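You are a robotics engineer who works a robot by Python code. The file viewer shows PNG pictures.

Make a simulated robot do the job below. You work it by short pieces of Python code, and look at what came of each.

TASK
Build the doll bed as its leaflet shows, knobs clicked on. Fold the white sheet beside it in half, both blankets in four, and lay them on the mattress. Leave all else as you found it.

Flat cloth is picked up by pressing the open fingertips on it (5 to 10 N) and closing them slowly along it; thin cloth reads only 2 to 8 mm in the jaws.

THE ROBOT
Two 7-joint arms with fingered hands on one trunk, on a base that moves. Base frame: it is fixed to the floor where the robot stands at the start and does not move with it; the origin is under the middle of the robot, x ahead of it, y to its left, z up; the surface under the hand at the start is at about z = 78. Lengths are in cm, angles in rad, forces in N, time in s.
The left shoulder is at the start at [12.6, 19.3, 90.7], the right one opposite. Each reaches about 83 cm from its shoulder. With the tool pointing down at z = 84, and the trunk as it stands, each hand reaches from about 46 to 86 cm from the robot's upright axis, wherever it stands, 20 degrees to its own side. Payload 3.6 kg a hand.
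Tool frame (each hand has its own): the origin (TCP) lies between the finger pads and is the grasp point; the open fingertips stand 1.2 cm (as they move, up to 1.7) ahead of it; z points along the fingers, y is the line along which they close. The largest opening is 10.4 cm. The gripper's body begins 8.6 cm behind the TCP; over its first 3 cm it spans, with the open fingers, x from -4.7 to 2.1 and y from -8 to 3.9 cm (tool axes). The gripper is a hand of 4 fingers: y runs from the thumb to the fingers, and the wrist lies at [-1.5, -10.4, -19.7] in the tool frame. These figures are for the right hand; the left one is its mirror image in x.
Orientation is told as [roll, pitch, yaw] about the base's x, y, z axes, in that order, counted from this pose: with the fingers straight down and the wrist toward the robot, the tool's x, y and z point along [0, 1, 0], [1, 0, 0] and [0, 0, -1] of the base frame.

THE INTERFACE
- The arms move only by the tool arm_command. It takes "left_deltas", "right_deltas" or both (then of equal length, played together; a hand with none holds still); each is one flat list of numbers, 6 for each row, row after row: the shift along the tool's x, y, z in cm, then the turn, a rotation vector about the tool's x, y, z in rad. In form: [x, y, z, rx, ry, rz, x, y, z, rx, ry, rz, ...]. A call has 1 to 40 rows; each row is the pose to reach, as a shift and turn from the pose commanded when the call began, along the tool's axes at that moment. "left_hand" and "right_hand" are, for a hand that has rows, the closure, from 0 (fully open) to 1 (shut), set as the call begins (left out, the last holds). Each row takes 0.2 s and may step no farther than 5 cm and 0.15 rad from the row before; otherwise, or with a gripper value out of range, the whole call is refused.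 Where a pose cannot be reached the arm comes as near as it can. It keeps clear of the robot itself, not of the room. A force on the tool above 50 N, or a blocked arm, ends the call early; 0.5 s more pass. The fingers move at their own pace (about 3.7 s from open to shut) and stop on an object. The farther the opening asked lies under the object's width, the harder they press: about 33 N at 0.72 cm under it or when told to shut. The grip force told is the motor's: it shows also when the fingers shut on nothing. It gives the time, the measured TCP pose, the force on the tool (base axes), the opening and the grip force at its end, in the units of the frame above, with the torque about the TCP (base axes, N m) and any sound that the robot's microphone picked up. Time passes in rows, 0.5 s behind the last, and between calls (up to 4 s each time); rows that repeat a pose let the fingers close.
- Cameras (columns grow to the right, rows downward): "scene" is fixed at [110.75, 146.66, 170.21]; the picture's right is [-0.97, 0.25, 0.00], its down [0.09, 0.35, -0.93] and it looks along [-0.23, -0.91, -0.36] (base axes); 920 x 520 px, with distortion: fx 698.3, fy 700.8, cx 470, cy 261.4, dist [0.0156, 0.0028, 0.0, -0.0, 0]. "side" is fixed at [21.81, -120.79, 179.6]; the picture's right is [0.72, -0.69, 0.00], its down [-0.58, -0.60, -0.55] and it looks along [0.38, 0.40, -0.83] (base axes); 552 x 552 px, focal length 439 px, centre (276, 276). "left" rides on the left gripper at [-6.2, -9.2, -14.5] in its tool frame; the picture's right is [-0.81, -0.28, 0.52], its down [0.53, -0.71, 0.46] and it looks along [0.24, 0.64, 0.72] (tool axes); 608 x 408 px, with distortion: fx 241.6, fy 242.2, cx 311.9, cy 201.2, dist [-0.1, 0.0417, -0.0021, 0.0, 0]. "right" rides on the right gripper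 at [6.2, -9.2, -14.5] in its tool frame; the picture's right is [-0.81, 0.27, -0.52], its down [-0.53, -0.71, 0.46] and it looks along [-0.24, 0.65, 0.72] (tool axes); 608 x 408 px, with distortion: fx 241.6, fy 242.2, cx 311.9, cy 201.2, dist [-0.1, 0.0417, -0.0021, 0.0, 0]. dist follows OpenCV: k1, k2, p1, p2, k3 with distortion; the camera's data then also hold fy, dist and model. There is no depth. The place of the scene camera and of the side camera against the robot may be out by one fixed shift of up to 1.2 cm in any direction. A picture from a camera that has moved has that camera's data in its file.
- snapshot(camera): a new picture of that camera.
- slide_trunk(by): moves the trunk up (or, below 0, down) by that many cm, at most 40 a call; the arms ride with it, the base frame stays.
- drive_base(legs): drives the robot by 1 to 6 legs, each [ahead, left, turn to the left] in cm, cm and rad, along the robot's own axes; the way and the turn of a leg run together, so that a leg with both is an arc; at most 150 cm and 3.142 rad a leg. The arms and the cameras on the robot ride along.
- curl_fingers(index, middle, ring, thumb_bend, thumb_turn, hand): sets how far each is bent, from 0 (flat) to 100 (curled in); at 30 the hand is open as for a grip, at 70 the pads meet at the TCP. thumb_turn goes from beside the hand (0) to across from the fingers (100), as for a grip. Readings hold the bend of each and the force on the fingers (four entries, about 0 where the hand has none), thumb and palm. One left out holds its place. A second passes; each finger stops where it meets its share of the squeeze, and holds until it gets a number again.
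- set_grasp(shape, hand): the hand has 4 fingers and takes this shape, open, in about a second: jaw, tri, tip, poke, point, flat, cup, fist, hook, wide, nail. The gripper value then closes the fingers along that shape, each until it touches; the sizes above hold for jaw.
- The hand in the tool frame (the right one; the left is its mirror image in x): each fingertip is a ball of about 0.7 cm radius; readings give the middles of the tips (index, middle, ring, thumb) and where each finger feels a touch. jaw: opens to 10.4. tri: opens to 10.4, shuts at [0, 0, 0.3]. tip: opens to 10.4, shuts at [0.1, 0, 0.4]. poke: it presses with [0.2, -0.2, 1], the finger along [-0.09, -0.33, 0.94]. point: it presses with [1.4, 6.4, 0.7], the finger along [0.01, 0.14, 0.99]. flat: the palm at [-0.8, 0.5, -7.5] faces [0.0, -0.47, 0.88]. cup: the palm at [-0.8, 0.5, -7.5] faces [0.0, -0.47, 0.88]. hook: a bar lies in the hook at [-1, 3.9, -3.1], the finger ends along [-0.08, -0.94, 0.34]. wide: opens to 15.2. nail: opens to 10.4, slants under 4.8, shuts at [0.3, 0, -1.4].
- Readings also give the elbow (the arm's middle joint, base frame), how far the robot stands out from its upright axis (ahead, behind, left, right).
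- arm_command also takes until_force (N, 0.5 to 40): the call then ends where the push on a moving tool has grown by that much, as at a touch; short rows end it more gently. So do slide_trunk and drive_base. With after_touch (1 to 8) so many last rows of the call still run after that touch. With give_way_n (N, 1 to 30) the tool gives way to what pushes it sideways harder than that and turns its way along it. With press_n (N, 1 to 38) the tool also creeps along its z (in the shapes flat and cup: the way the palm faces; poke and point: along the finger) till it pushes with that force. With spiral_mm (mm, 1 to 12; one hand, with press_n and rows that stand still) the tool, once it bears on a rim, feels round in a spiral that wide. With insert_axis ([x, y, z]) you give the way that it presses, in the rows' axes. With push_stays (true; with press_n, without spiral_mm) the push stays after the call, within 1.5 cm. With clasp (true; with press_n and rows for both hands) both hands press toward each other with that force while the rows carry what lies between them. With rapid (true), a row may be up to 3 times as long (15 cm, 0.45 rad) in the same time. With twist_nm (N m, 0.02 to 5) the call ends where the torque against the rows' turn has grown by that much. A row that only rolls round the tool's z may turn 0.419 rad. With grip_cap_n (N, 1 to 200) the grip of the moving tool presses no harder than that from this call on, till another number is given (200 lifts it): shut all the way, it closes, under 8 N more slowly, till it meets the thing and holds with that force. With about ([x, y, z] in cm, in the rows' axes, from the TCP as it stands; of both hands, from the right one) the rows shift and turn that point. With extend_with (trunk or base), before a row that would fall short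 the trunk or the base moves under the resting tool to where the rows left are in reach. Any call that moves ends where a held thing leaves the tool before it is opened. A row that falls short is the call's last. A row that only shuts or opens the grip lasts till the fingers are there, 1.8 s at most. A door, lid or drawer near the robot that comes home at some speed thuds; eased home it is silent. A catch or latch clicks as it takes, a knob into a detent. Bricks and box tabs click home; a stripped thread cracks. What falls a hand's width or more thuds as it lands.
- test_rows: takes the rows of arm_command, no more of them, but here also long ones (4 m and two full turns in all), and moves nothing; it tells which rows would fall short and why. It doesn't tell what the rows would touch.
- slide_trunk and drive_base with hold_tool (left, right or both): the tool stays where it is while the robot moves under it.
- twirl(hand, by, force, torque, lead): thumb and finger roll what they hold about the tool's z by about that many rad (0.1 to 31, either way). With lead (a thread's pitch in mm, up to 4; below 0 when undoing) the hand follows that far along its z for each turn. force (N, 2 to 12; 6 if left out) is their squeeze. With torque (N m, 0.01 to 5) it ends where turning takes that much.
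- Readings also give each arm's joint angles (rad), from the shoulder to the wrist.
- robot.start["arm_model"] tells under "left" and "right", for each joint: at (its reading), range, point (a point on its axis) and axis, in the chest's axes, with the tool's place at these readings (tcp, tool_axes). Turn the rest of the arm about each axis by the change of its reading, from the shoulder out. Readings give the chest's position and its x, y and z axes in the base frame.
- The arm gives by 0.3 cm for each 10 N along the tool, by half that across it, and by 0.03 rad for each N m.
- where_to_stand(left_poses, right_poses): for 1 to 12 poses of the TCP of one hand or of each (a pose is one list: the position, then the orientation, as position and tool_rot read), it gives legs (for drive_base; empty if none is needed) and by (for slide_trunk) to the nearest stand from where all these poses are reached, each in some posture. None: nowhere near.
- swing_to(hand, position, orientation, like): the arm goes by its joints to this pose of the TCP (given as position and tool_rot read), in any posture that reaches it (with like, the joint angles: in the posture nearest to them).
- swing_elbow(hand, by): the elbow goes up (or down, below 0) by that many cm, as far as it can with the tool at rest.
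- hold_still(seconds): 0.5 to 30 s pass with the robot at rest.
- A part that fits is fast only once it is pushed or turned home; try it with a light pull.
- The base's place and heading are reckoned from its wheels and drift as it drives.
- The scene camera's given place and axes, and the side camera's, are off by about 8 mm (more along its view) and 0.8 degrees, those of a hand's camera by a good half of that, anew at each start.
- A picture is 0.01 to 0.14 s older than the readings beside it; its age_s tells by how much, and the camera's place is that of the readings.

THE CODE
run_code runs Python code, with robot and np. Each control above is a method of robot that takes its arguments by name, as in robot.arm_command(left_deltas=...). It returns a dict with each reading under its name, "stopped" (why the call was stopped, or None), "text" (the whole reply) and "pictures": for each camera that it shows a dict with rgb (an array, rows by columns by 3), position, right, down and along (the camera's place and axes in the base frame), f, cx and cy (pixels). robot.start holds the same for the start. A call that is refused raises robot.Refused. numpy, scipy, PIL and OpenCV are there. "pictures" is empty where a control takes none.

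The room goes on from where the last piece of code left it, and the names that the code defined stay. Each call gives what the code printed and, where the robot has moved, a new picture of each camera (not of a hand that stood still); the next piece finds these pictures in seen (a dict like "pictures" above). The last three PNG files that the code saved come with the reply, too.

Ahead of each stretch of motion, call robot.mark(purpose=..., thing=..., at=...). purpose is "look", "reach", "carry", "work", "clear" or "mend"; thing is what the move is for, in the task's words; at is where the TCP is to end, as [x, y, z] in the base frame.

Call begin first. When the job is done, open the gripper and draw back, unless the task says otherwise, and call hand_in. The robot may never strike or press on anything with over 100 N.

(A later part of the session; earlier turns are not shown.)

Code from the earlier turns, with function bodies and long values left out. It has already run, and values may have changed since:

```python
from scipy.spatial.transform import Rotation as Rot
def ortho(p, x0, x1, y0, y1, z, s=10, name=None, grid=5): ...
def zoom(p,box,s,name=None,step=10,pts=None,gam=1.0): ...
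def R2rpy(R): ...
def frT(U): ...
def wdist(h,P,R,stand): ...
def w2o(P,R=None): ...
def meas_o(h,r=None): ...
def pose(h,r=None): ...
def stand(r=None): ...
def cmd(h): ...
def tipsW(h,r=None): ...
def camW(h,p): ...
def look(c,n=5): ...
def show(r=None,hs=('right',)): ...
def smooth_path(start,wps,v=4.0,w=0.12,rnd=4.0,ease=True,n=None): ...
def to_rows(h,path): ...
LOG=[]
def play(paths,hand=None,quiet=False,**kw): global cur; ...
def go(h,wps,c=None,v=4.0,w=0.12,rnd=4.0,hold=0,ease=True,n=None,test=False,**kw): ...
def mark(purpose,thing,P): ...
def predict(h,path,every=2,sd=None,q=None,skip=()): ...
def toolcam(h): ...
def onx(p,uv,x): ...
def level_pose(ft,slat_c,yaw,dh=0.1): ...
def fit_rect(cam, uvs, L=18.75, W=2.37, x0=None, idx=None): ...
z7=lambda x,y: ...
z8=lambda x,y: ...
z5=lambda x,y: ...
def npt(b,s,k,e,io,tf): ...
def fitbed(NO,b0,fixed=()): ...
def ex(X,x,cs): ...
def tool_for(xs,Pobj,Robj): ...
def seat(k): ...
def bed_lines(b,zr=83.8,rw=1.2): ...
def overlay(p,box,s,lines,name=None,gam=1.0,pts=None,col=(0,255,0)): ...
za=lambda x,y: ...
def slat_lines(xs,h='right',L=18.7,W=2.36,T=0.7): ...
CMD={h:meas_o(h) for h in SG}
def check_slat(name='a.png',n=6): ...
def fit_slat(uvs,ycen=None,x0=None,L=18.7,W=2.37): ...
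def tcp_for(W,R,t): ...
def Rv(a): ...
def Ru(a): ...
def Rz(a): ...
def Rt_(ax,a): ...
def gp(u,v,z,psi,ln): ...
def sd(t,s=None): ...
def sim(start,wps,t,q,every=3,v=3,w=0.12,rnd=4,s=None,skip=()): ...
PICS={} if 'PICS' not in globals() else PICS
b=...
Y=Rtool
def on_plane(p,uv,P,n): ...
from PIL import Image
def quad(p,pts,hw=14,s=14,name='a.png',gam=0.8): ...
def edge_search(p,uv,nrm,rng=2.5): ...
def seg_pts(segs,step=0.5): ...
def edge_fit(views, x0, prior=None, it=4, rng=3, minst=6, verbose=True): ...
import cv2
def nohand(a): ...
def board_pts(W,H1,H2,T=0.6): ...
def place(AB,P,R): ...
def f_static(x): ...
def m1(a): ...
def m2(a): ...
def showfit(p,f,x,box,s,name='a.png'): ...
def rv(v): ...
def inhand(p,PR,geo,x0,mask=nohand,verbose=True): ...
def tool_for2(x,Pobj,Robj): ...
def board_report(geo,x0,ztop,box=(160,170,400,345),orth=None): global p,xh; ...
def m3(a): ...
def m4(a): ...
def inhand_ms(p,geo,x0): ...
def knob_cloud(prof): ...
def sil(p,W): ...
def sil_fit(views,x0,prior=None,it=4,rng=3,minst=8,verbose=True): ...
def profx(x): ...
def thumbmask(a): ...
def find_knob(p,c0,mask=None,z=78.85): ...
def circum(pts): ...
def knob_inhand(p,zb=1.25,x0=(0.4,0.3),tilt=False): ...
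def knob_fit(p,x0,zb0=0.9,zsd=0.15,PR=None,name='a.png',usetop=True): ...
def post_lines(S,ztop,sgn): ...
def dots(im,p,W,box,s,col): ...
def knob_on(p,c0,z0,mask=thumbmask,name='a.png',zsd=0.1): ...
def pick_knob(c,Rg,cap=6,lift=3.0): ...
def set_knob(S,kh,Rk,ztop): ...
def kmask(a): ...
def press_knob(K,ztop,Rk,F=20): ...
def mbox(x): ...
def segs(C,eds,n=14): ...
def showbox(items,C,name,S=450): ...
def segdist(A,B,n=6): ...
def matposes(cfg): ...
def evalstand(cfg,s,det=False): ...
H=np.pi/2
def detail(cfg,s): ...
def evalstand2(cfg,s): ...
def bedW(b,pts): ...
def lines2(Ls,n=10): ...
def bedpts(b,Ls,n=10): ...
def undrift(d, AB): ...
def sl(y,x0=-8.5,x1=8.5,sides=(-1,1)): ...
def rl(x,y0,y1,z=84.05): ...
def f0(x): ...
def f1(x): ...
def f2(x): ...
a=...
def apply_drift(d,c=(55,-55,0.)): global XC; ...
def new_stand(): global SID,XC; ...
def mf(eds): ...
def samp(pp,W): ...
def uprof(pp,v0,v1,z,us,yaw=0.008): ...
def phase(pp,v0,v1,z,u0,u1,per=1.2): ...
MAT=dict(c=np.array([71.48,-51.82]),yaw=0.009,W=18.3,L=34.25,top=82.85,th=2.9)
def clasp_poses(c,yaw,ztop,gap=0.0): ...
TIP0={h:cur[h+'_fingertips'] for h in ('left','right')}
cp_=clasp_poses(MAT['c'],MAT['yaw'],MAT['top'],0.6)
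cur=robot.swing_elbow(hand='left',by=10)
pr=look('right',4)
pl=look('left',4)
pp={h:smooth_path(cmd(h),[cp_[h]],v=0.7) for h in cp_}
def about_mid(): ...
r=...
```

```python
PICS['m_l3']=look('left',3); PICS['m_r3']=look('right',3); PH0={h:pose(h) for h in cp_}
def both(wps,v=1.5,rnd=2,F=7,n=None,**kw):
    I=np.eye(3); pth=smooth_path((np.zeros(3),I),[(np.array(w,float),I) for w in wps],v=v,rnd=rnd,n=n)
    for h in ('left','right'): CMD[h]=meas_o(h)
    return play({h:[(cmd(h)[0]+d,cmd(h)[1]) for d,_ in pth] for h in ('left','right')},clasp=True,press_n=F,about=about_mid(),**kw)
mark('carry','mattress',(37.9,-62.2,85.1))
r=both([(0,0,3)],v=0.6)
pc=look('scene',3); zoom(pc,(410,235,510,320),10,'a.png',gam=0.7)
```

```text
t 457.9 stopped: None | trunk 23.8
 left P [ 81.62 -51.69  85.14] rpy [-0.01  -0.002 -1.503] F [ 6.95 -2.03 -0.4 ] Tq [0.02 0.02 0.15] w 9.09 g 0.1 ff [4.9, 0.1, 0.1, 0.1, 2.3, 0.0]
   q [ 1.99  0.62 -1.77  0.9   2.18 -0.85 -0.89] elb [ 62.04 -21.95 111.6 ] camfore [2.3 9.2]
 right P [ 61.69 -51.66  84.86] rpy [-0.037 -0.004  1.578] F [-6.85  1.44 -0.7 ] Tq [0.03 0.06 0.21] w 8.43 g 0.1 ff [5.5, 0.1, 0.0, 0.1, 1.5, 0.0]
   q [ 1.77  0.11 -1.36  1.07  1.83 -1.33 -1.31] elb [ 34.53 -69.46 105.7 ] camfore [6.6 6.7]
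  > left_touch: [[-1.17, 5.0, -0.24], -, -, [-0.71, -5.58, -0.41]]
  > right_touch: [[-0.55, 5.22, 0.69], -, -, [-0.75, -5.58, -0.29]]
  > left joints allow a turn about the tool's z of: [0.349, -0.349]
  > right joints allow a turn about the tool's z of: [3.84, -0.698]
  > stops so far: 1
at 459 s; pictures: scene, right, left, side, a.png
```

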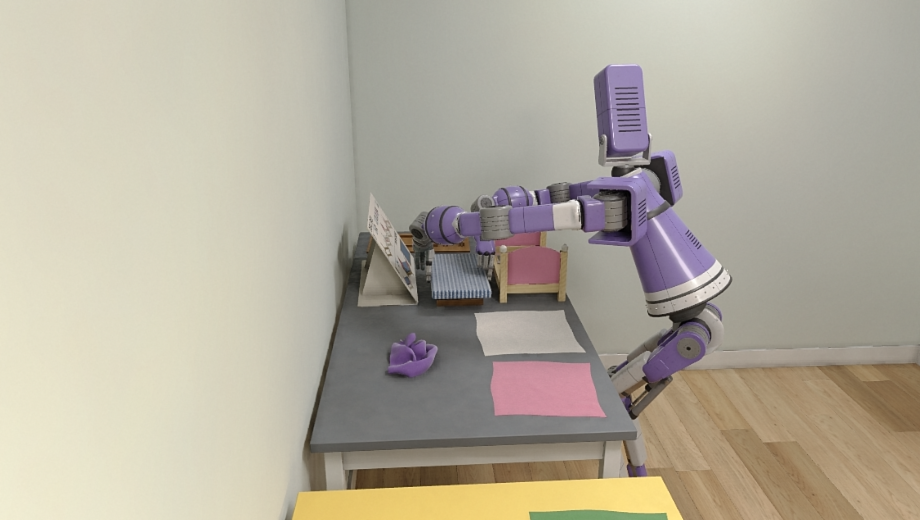

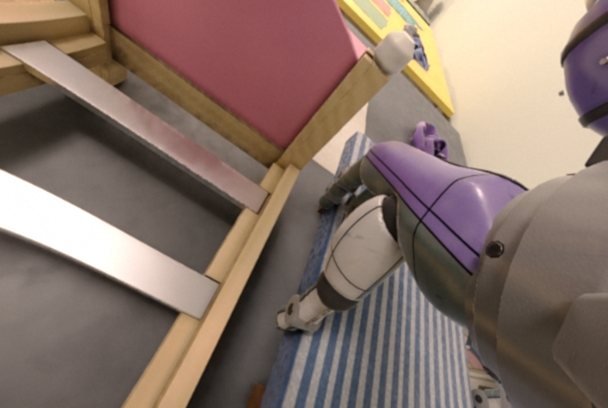

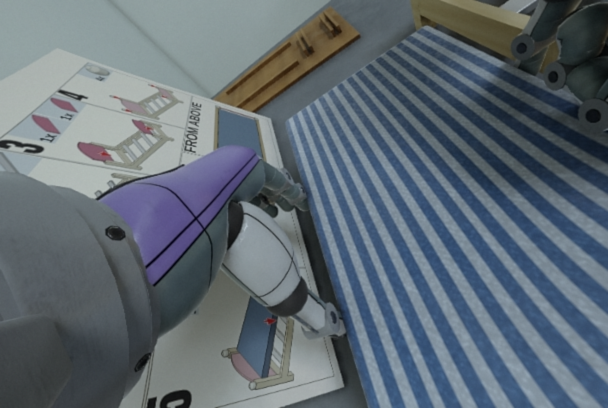

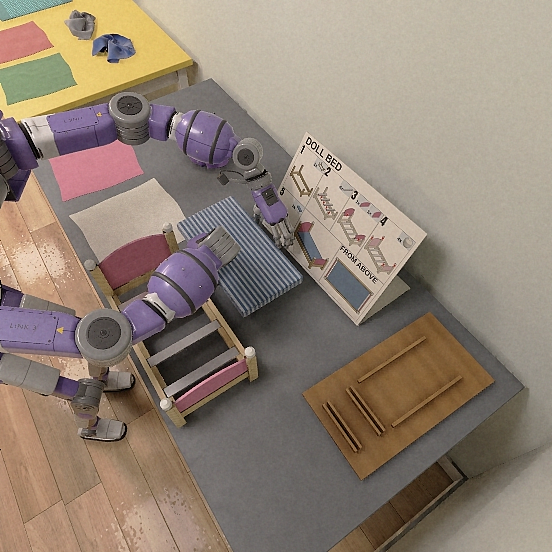

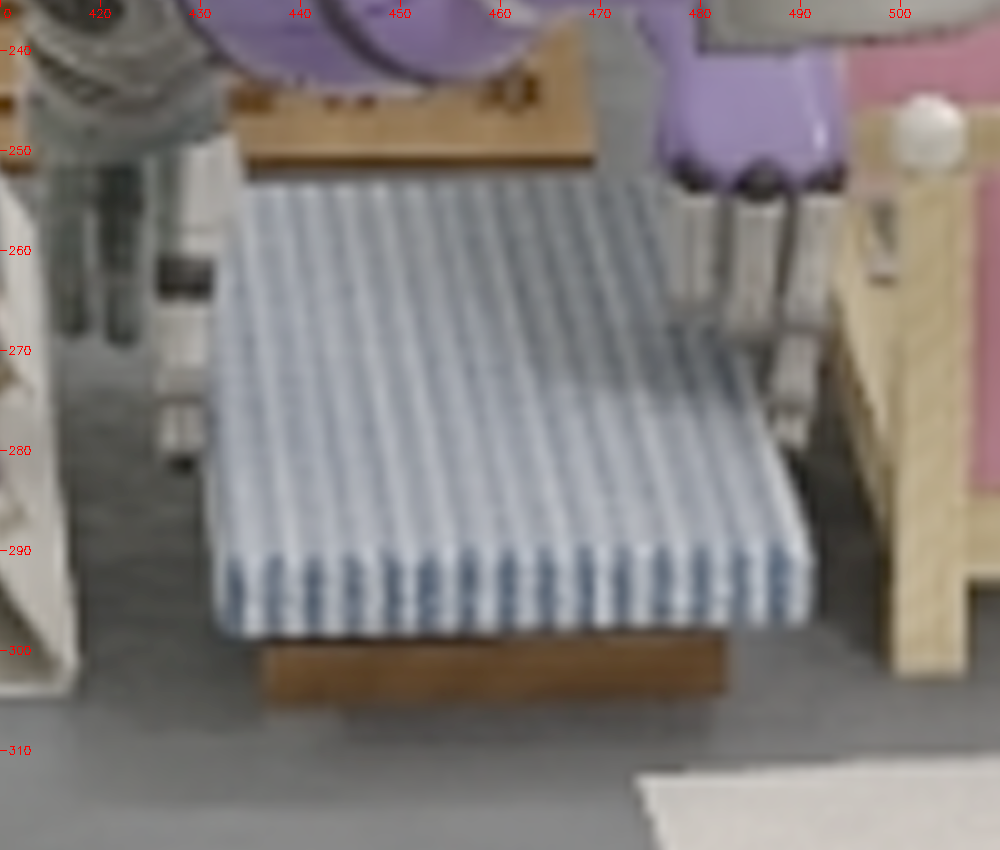

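```python
for h in cp_: print(h,cur[h+'_fingertips'],cur[h+'_bend'],tipsW(h)[[0,3]])
pl=look('left',2); pr=look('right',2); ps=look('side',3)
ortho(pl,60,86,-72,-36,85.7,36,'a.png',1)
ortho(pr,50,76,-62,-32,85.7,36,'b.png',1)
ortho(ps,56,86,-72,-30,85.7,24,'c.png',2)
```

```text
left [[-0.6, 5.13, 0.49], [1.09, 5.93, 0.43], [2.79, 6.06, -0.08], [-0.02, -5.58, 0.13]] [36.0, 30.0, 30.0, 38.0, 98.0] [[ 81.36 -56.85  84.67]
 [ 81.22 -46.13  85.  ]]
right [[0.01, 4.89, 0.36], [-0.89, -0.42, -4.68], [-2.48, -0.69, -5.52], [0.0, -5.62, 0.15]] [37.0, 93.0, 95.0, 38.0, 98.0] [[ 61.65 -46.77  84.52]
 [ 61.73 -57.28  84.69]]
at 464 s; pictures: a.png, b.png, c.png
```

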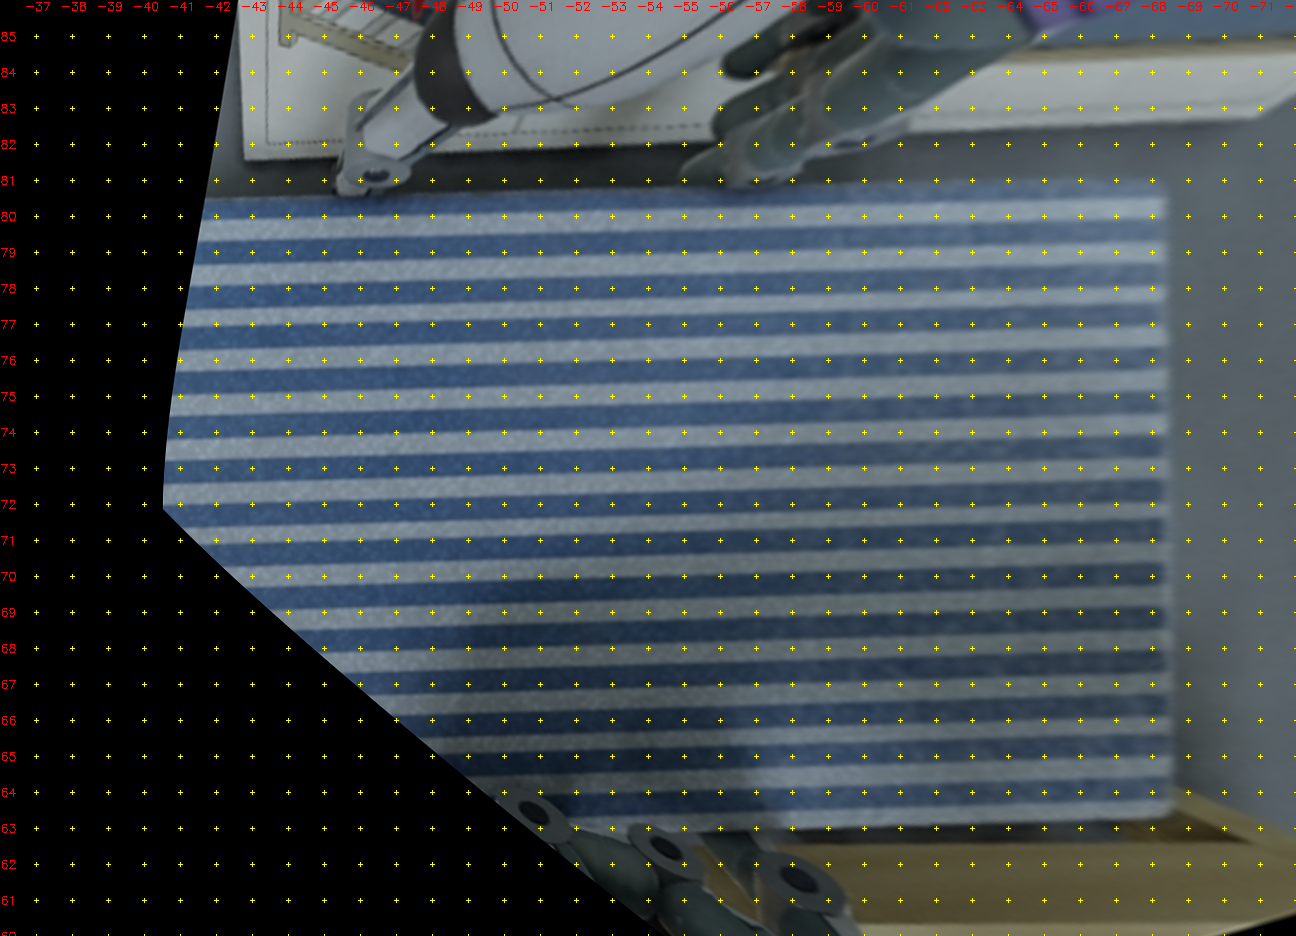

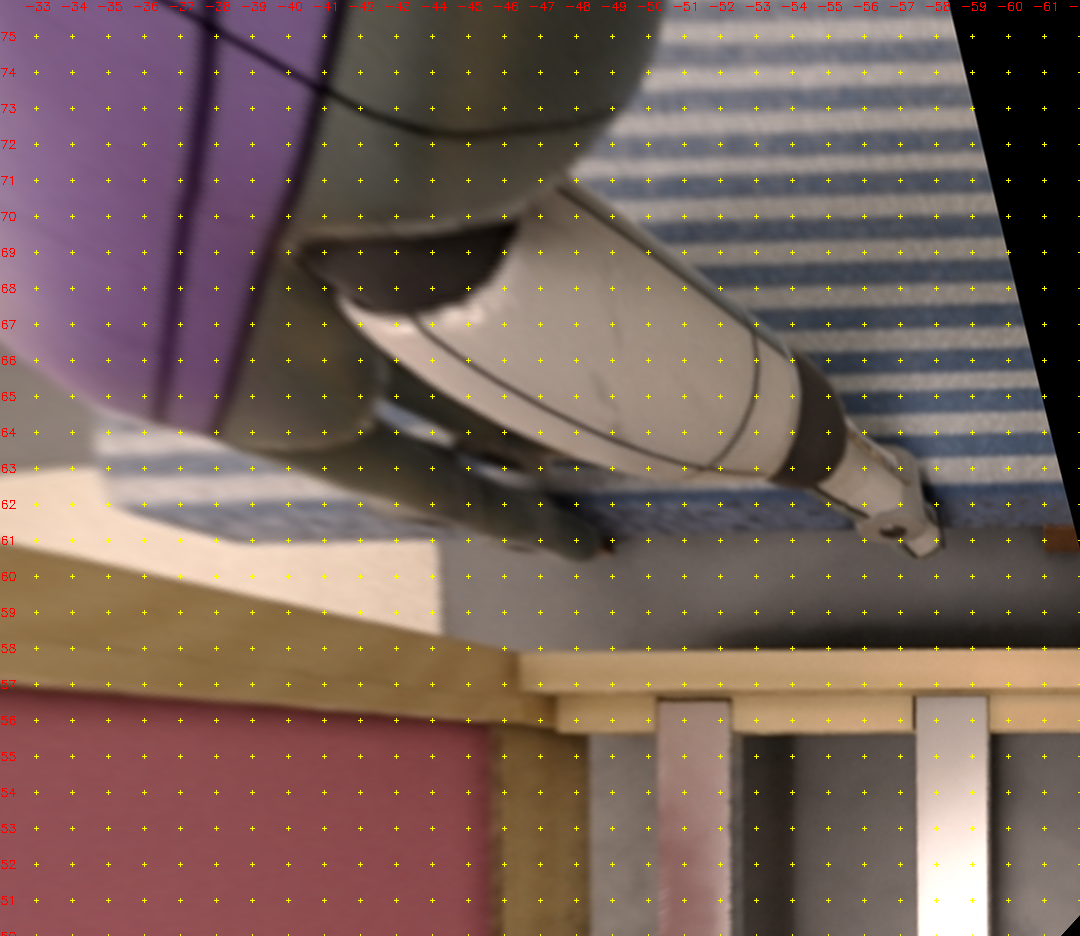

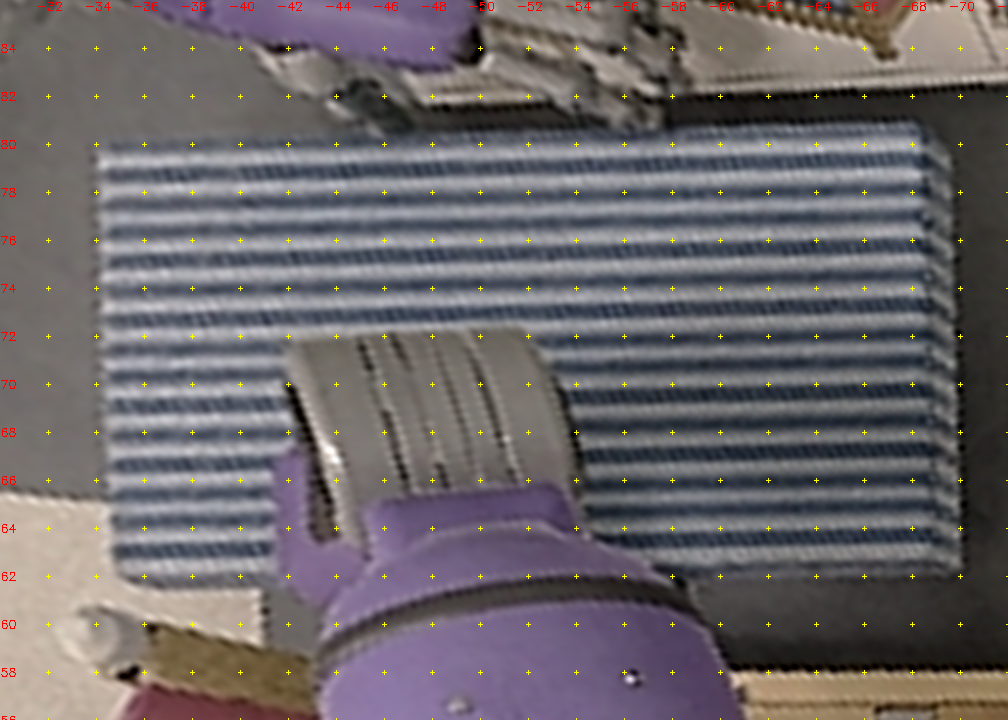

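```python
a=cur['pictures']['left']['rgb'].astype(float); pl2=look('left',1); b=pl2['rgb'].astype(float)
def shift_of(a,b,box):
    x0,y0,x1,y1=box; A=a[y0:y1,x0:x1].mean(2).astype(np.float32); B=b[y0:y1,x0:x1].mean(2).astype(np.float32)
    M=np.eye(2,3,dtype=np.float32)
    try: cv2.findTransformECC(A,B,M,cv2.MOTION_TRANSLATION,(3,100,1e-5),None,3)
    except Exception as e: return None
    return M[:,2]
for box in ((275,105,330,140),(400,15,450,55),(280,175,315,215),(300,300,350,345),(300,10,350,60)):
    print(box,shift_of(a,b,box),shift_of(PICS['m_l3']['rgb'].astype(float),b,box))
Image.fromarray(np.hstack([zoom(PICS['m_l3'],(260,100,380,360),3.5,step=0),zoom(a.astype(np.uint8),(260,100,380,360),3.5,step=0),zoom(pl2,(260,100,380,360),3.5,step=0)]).astype(np.uint8)).save('a.png')
```

```text
Traceback (most recent call last):
  File "code220", line 1, in <module>
    a=cur['pictures']['left']['rgb'].astype(float); pl2=look('left',1); b=pl2['rgb'].astype(float)
      ~~~~~~~~~~~~~~~^^^^^^^^
KeyError: 'left'
at 464 s; pictures: none, as the robot has not moved
```

```python
a=seen['left']['rgb'].astype(float); pl2=look('left',1); b=pl2['rgb'].astype(float)
def shift_of(a,b,box):
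    x0,y0,x1,y1=box; A=a[y0:y1,x0:x1].mean(2).astype(np.float32); B=b[y0:y1,x0:x1].mean(2).astype(np.float32)
    M=np.eye(2,3,dtype=np.float32)
    try: cv2.findTransformECC(A,B,M,cv2.MOTION_TRANSLATION,(3,100,1e-5),None,3)
    except Exception as e: return None
    return M[:,2]
for box in ((275,105,330,140),(400,15,450,55),(280,175,315,215),(300,300,350,345),(300,10,350,60)):
    print(box,shift_of(a,b,box),shift_of(PICS['m_l3']['rgb'].astype(float),b,box))
Image.fromarray(np.hstack([zoom(PICS['m_l3'],(260,100,380,360),3.5,step=0),zoom(a.astype(np.uint8),(260,100,380,360),3.5,step=0),zoom(pl2,(260,100,380,360),3.5,step=0)]).astype(np.uint8)).save('a.png')
```

```text
(275, 105, 330, 140) [-0.25  0.47] [0.63 0.8 ]
(400, 15, 450, 55) [-0.56  0.61] [0.87 1.81]
(280, 175, 315, 215) [-0.22  0.25] [ 0.59 -0.36]
(300, 300, 350, 345) [-0.03 -0.36] [0.47 0.36]
(300, 10, 350, 60) [-0.21  0.16] [-4.68 -0.02]
at 466 s; pictures: a.png
```

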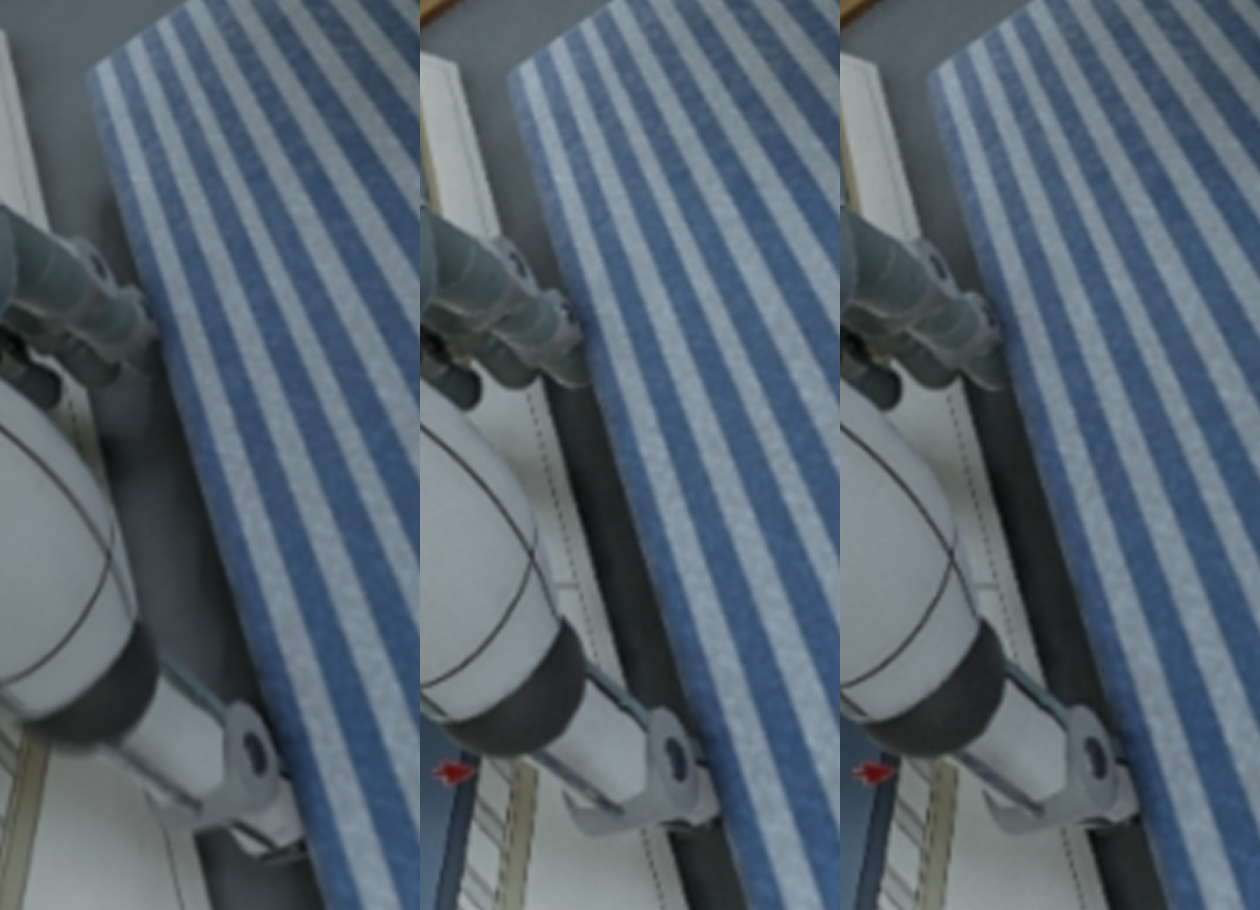

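```python
def both_rows(pth):
    a={}
    for h in ('left','right'):
        CMD[h]=meas_o(h); R=cmd(h)[1]
        a[h+'_deltas']=[float(x) for d,Q in pth for x in np.r_[R.T@d,R.T@Rot.from_matrix(Q).as_rotvec()]]
    return a
I3=np.eye(3)
pth=smooth_path((np.zeros(3),I3),[(np.array([-0.3,0,13.5]),I3),(np.array([-3,-1.2,16.8]),I3),(np.array([-20,-12.2,16.8]),Rz(-0.016)),(np.array([-23.75,-12.1,14.5]),Rz(-0.016)),(np.array([-23.75,-11.3,11.6]),Rz(-0.016))],v=1.7,rnd=2.5)
print(len(pth))
try:
    print(robot.test_rows(**both_rows([(np.array([-5,0,5.]),Rz(-0.2))]),about=about_mid())['text'])
    mid=(pose('left')[0]+pose('right')[0])/2
    for h in ('left','right'): print(h,[frT(w2o(mid+[-5,0,5]+Rz(-0.2)@(t-mid))) for t in tipsW(h)[[0,3]]])
    print(robot.test_rows(**both_rows(pth),about=about_mid())['text'])
except Exception as e: print(e)
```

```text
34
every row is in reach
left fingertips at the last pose, as now bent (base frame): [[64.0, -70.2, 89.6], [65.3, -71.7, 89.7], [66.9, -72.3, 90.0], [67.7, -60.5, 90.0]]
right fingertips at the last pose, as now bent (base frame): [[49.5, -54.1, 89.6], [48.4, -59.5, 94.7], [49.7, -60.3, 95.6], [45.7, -64.0, 89.8]]
left [array([ 64.14, -70.59,  89.67]), array([ 67.84, -60.52,  90.  ])]
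right [array([ 49.35, -54.11,  89.52]), array([ 45.66, -63.96,  89.69])]
every row is in reach
left fingertips at the last pose, as now bent (base frame): [[44.9, -76.7, 96.2], [46.4, -77.9, 96.3], [48.1, -78.2, 96.7], [46.7, -66.5, 96.6]]
right fingertips at the last pose, as now bent (base frame): [[27.8, -63.6, 96.1], [27.5, -69.0, 101.3], [29.0, -69.6, 102.1], [25.8, -74.0, 96.3]]
at 469 s; pictures: scene, right, side
```

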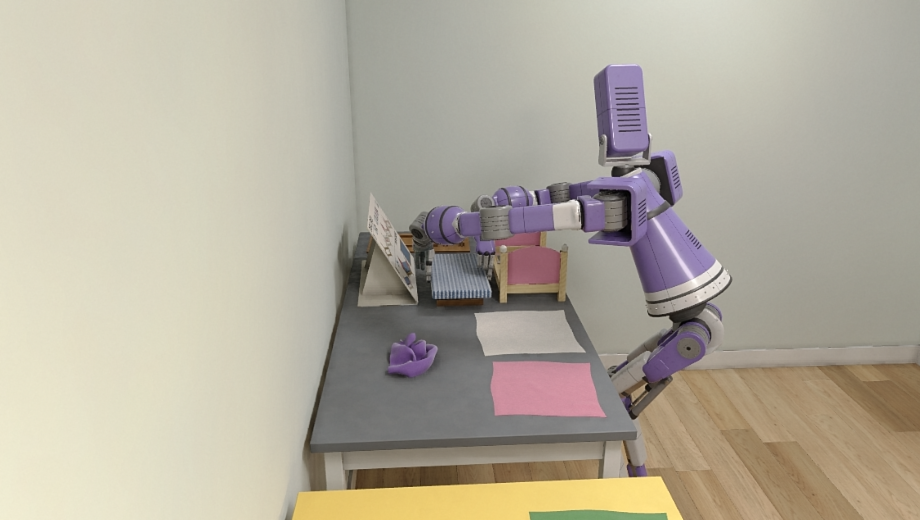

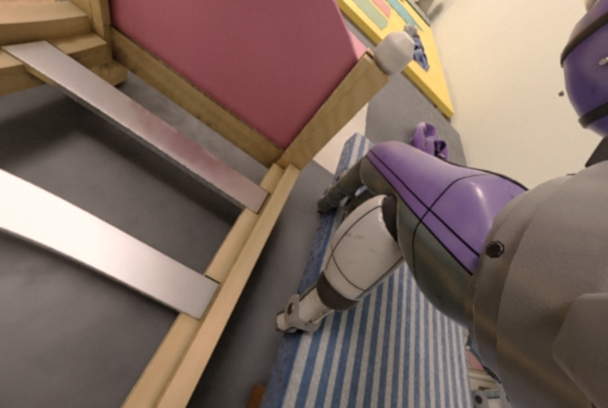

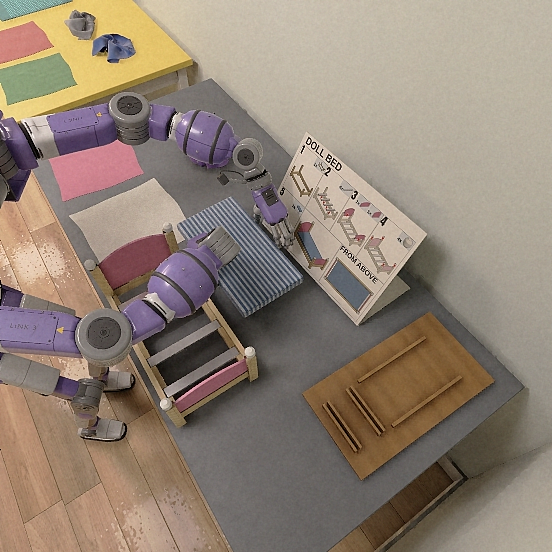

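```python
def both_go(pth,F=9,**kw):
    global cur
    a=both_rows(pth); cur=robot.arm_command(**a,clasp=True,press_n=F,about=about_mid(),**kw); LOG.append(cur['text'])
    for h in ('left','right'): CMD[h]=meas_o(h)
    show(hs=('left','right'))
    for h in ('left','right'): print(h,cur[h+'_bend'],tipsW(h)[[0,3]].tolist())
pth=smooth_path((np.zeros(3),I3),[(np.array([-0.3,0,13.5]),I3),(np.array([-3,-1.2,16.8]),I3),(np.array([-20,-12.2,16.8]),Rz(-0.016)),(np.array([-23.75,-12.1,14.5]),Rz(-0.016)),(np.array([-23.75,-11.5,12.0]),Rz(-0.016))],v=1.7,rnd=2.5,n=40)
both_go(pth)
pl=look('left',1); pr=look('right',1); ps=look('side',1); pc=look('scene',1)
zm=(pose('left')[0][2]+pose('right')[0][2])/2+0.55; print(zm)
ortho(pl,33,62,-84,-50,zm,36,'a.png',1)
ortho(pr,30,56,-72,-38,zm,36,'b.png',1)
```

```text
t 479.3 stopped: None | trunk 23.8
 left P [ 53.7  -63.22  97.09] rpy [-0.012  0.002 -1.53 ] F [-0.06 -0.21 -0.2 ] Tq [0.01 0.   0.01] w 9.84 g 0.2 ff [0.0, 0.0, 0.0, 0.0, 0.0, 0.0]
   q [ 2.34  0.51 -1.81  1.87  1.46 -0.8   0.5 ] elb [ 61.21 -24.83 121.3 ] camfore [-4.8  8.2]
 right P [ 41.98 -63.04  96.97] rpy [-0.044 -0.002  1.56 ] F [ 0.15 -0.28  0.8 ] Tq [-0.    0.02  0.  ] w 9.66 g 0.0 ff [0.0, 0.1, 0.0, 0.0, 0.1, 0.0]
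   q [ 1.71  0.83 -1.02  1.94  1.98 -1.56 -1.05] elb [ 16.41 -82.34 107.7 ] camfore [7.7 5.5]
  > left joints allow a turn about the tool's z of: [2.793, -1.222]
  > right joints allow a turn about the tool's z of: [1.396, -1.571]
  > stops so far: 1
left [30.0, 30.0, 30.0, 34.0, 97.0] [[53.249375215285326, -69.14355229748928, 96.77650273227584], [53.44527280360336, -57.29592887316782, 97.00198738887252]]
right [31.0, 93.0, 95.0, 34.0, 97.0] [[42.042597133591144, -57.338205664380055, 96.65128018306734], [41.87672936358769, -69.06766409639954, 96.91621937307337]]
97.58000000000003
at 481 s; pictures: scene, right, left, side, a.png, b.png
```

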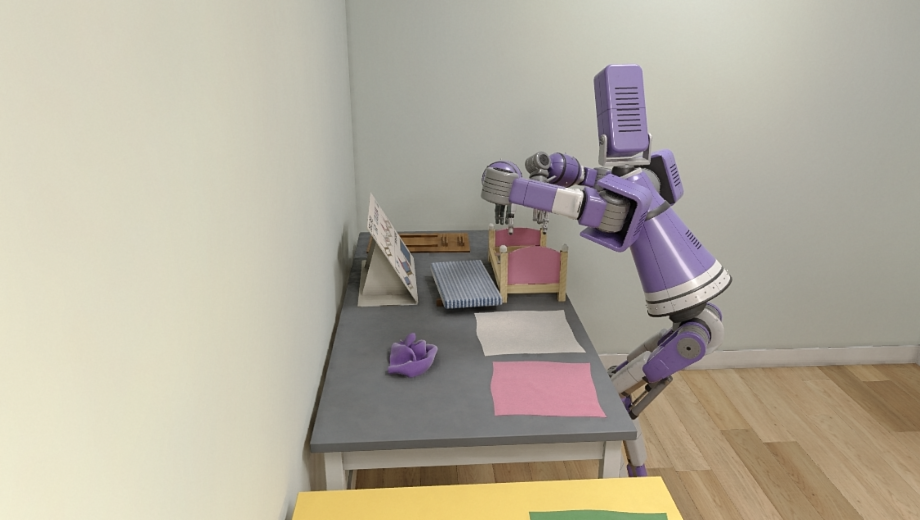

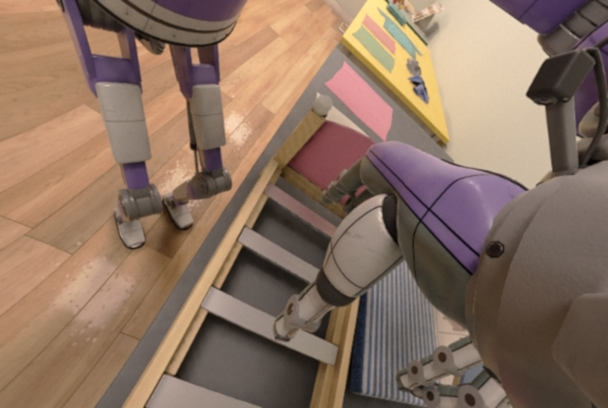

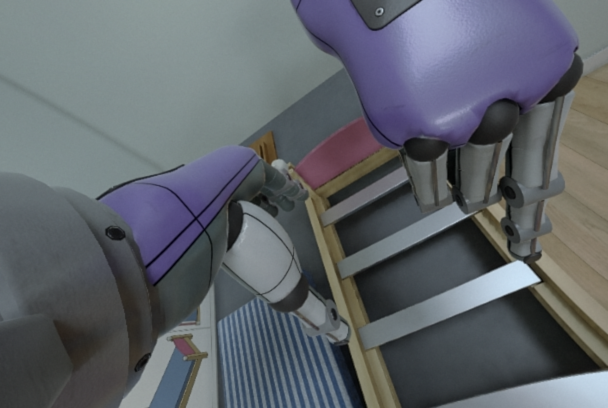

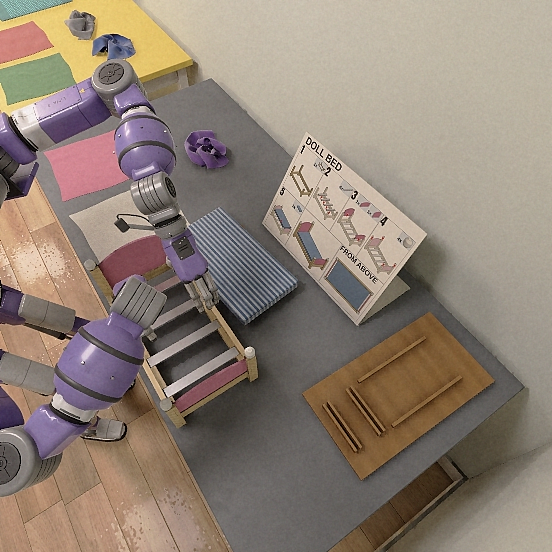

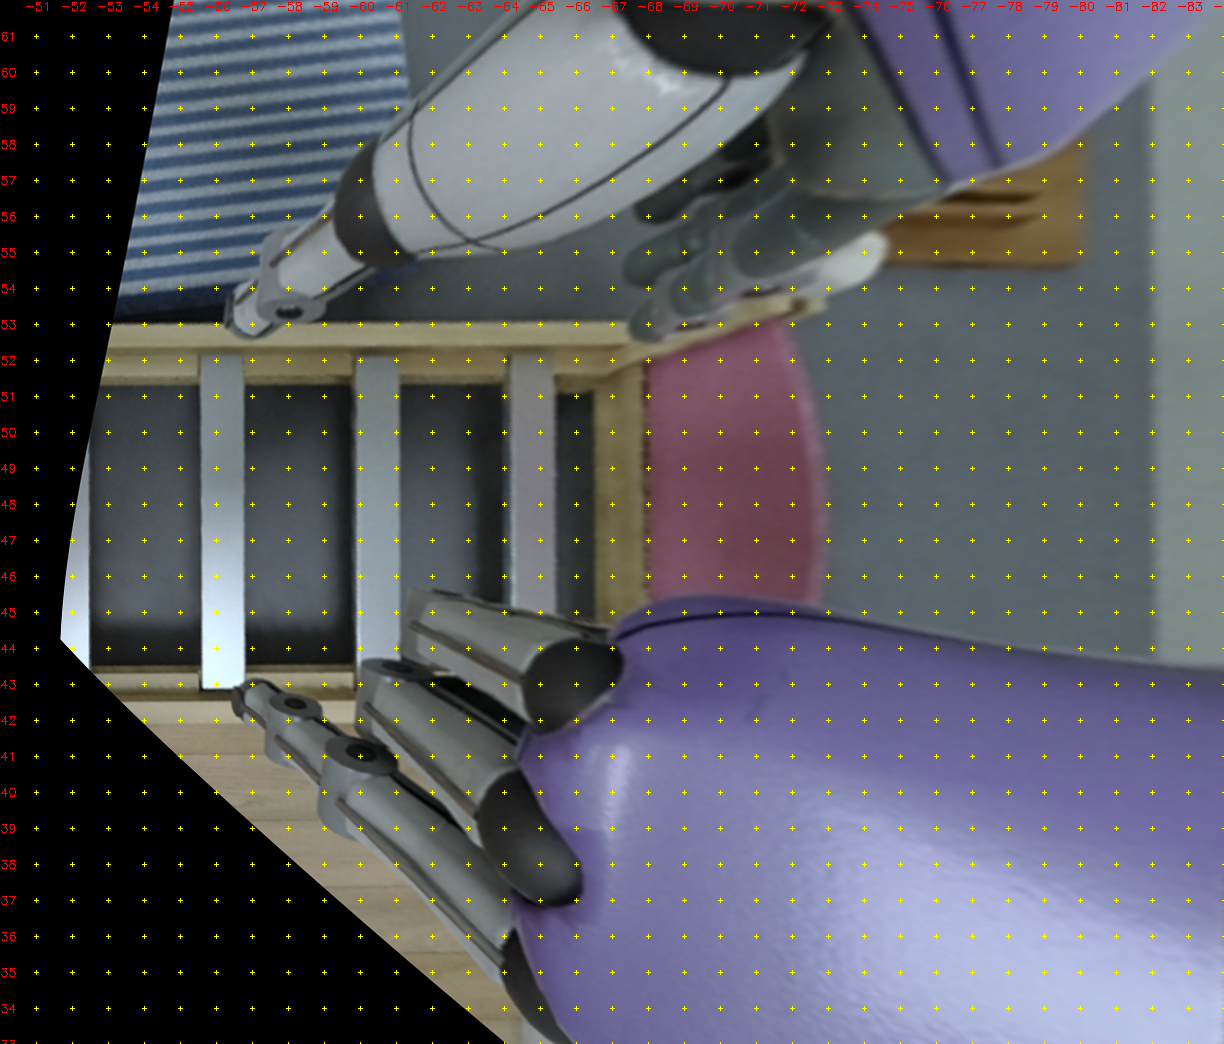

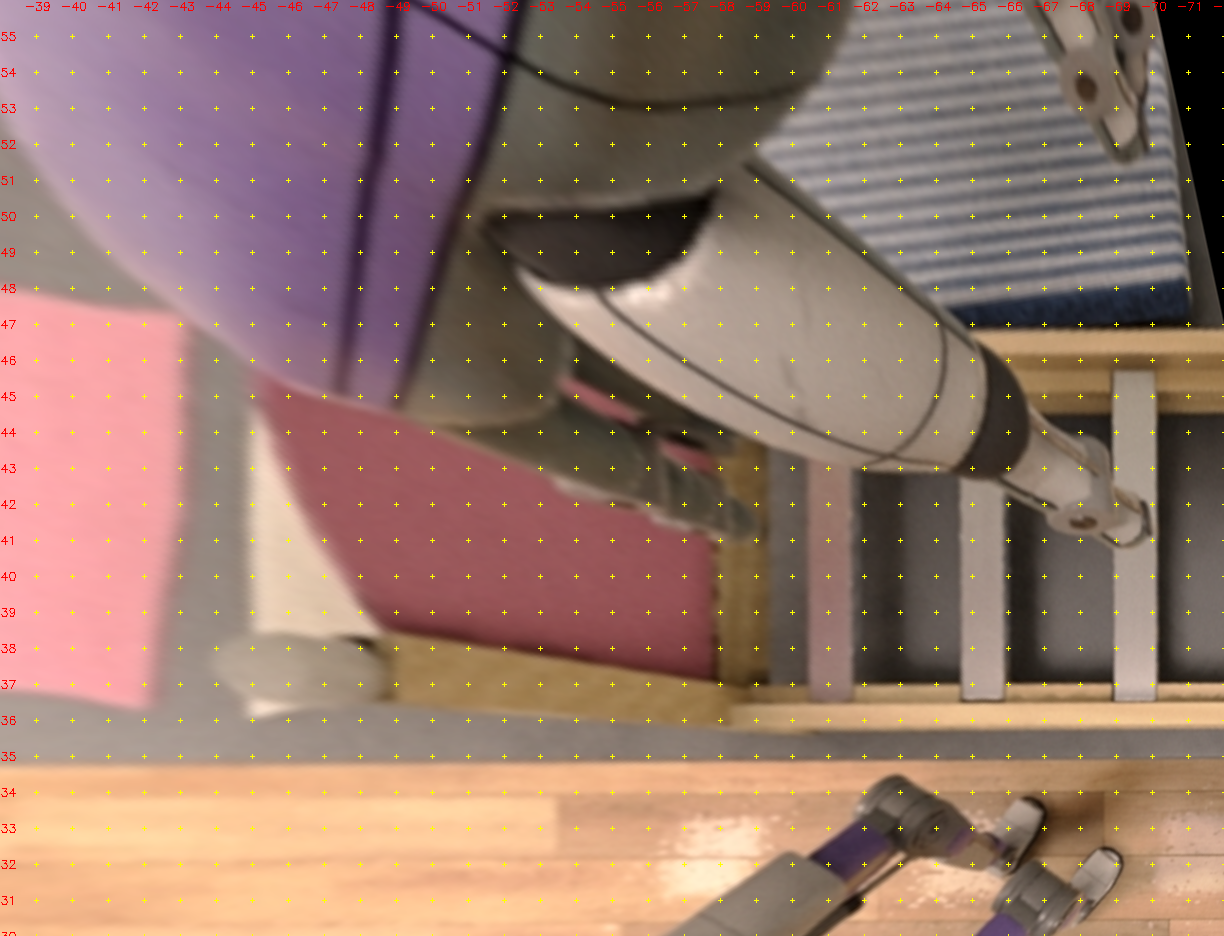

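```python
print([l for l in LOG[-1].split('\n') if not l.startswith(('left_','right_'))])
ps=look('side',5); pc=look('scene',5); pl=look('left',3); pr=look('right',3)
a=ortho(ps,33,90,-86,-28,82.8,16,None,2); b=ortho(PICS['m_s'],33,90,-86,-28,82.8,16,None,2)
Image.fromarray(np.hstack([b,a]).astype(np.uint8)).save('a.png')
Image.fromarray(np.hstack([zoom(PICS['m_c'],(420,240,580,325),5,gam=0.7),zoom(pc,(420,240,580,325),5,gam=0.7)]).astype(np.uint8)).save('b.png')
Image.fromarray(np.hstack([ortho(pl,33,86,-84,-44,83.0,18,None,2),ortho(pr,33,86,-84,-40,83.0,18,None,2)]).astype(np.uint8)).save('c.png')
```

```text
['t: 479.3', "left joints allow a turn about the tool's z of: [2.793, -1.222]", "right joints allow a turn about the tool's z of: [1.396, -1.571]", 'trunk travel left (down, up): [-38.2, 15.4]', 'robot x, y, heading: [8.12, -34.79, -0.743]', 'stands out: [57.0, 26.0, 39.0, 48.0]', 'chest position: [12.48, -38.44, 115.85]', 'chest axes: [[0.6393, -0.5893, -0.4939], [0.6778, 0.7353, 0.0], [0.3632, -0.3348, 0.8695]]', 'stops so far: 1']
at 490 s; pictures: a.png, b.png, c.png
```

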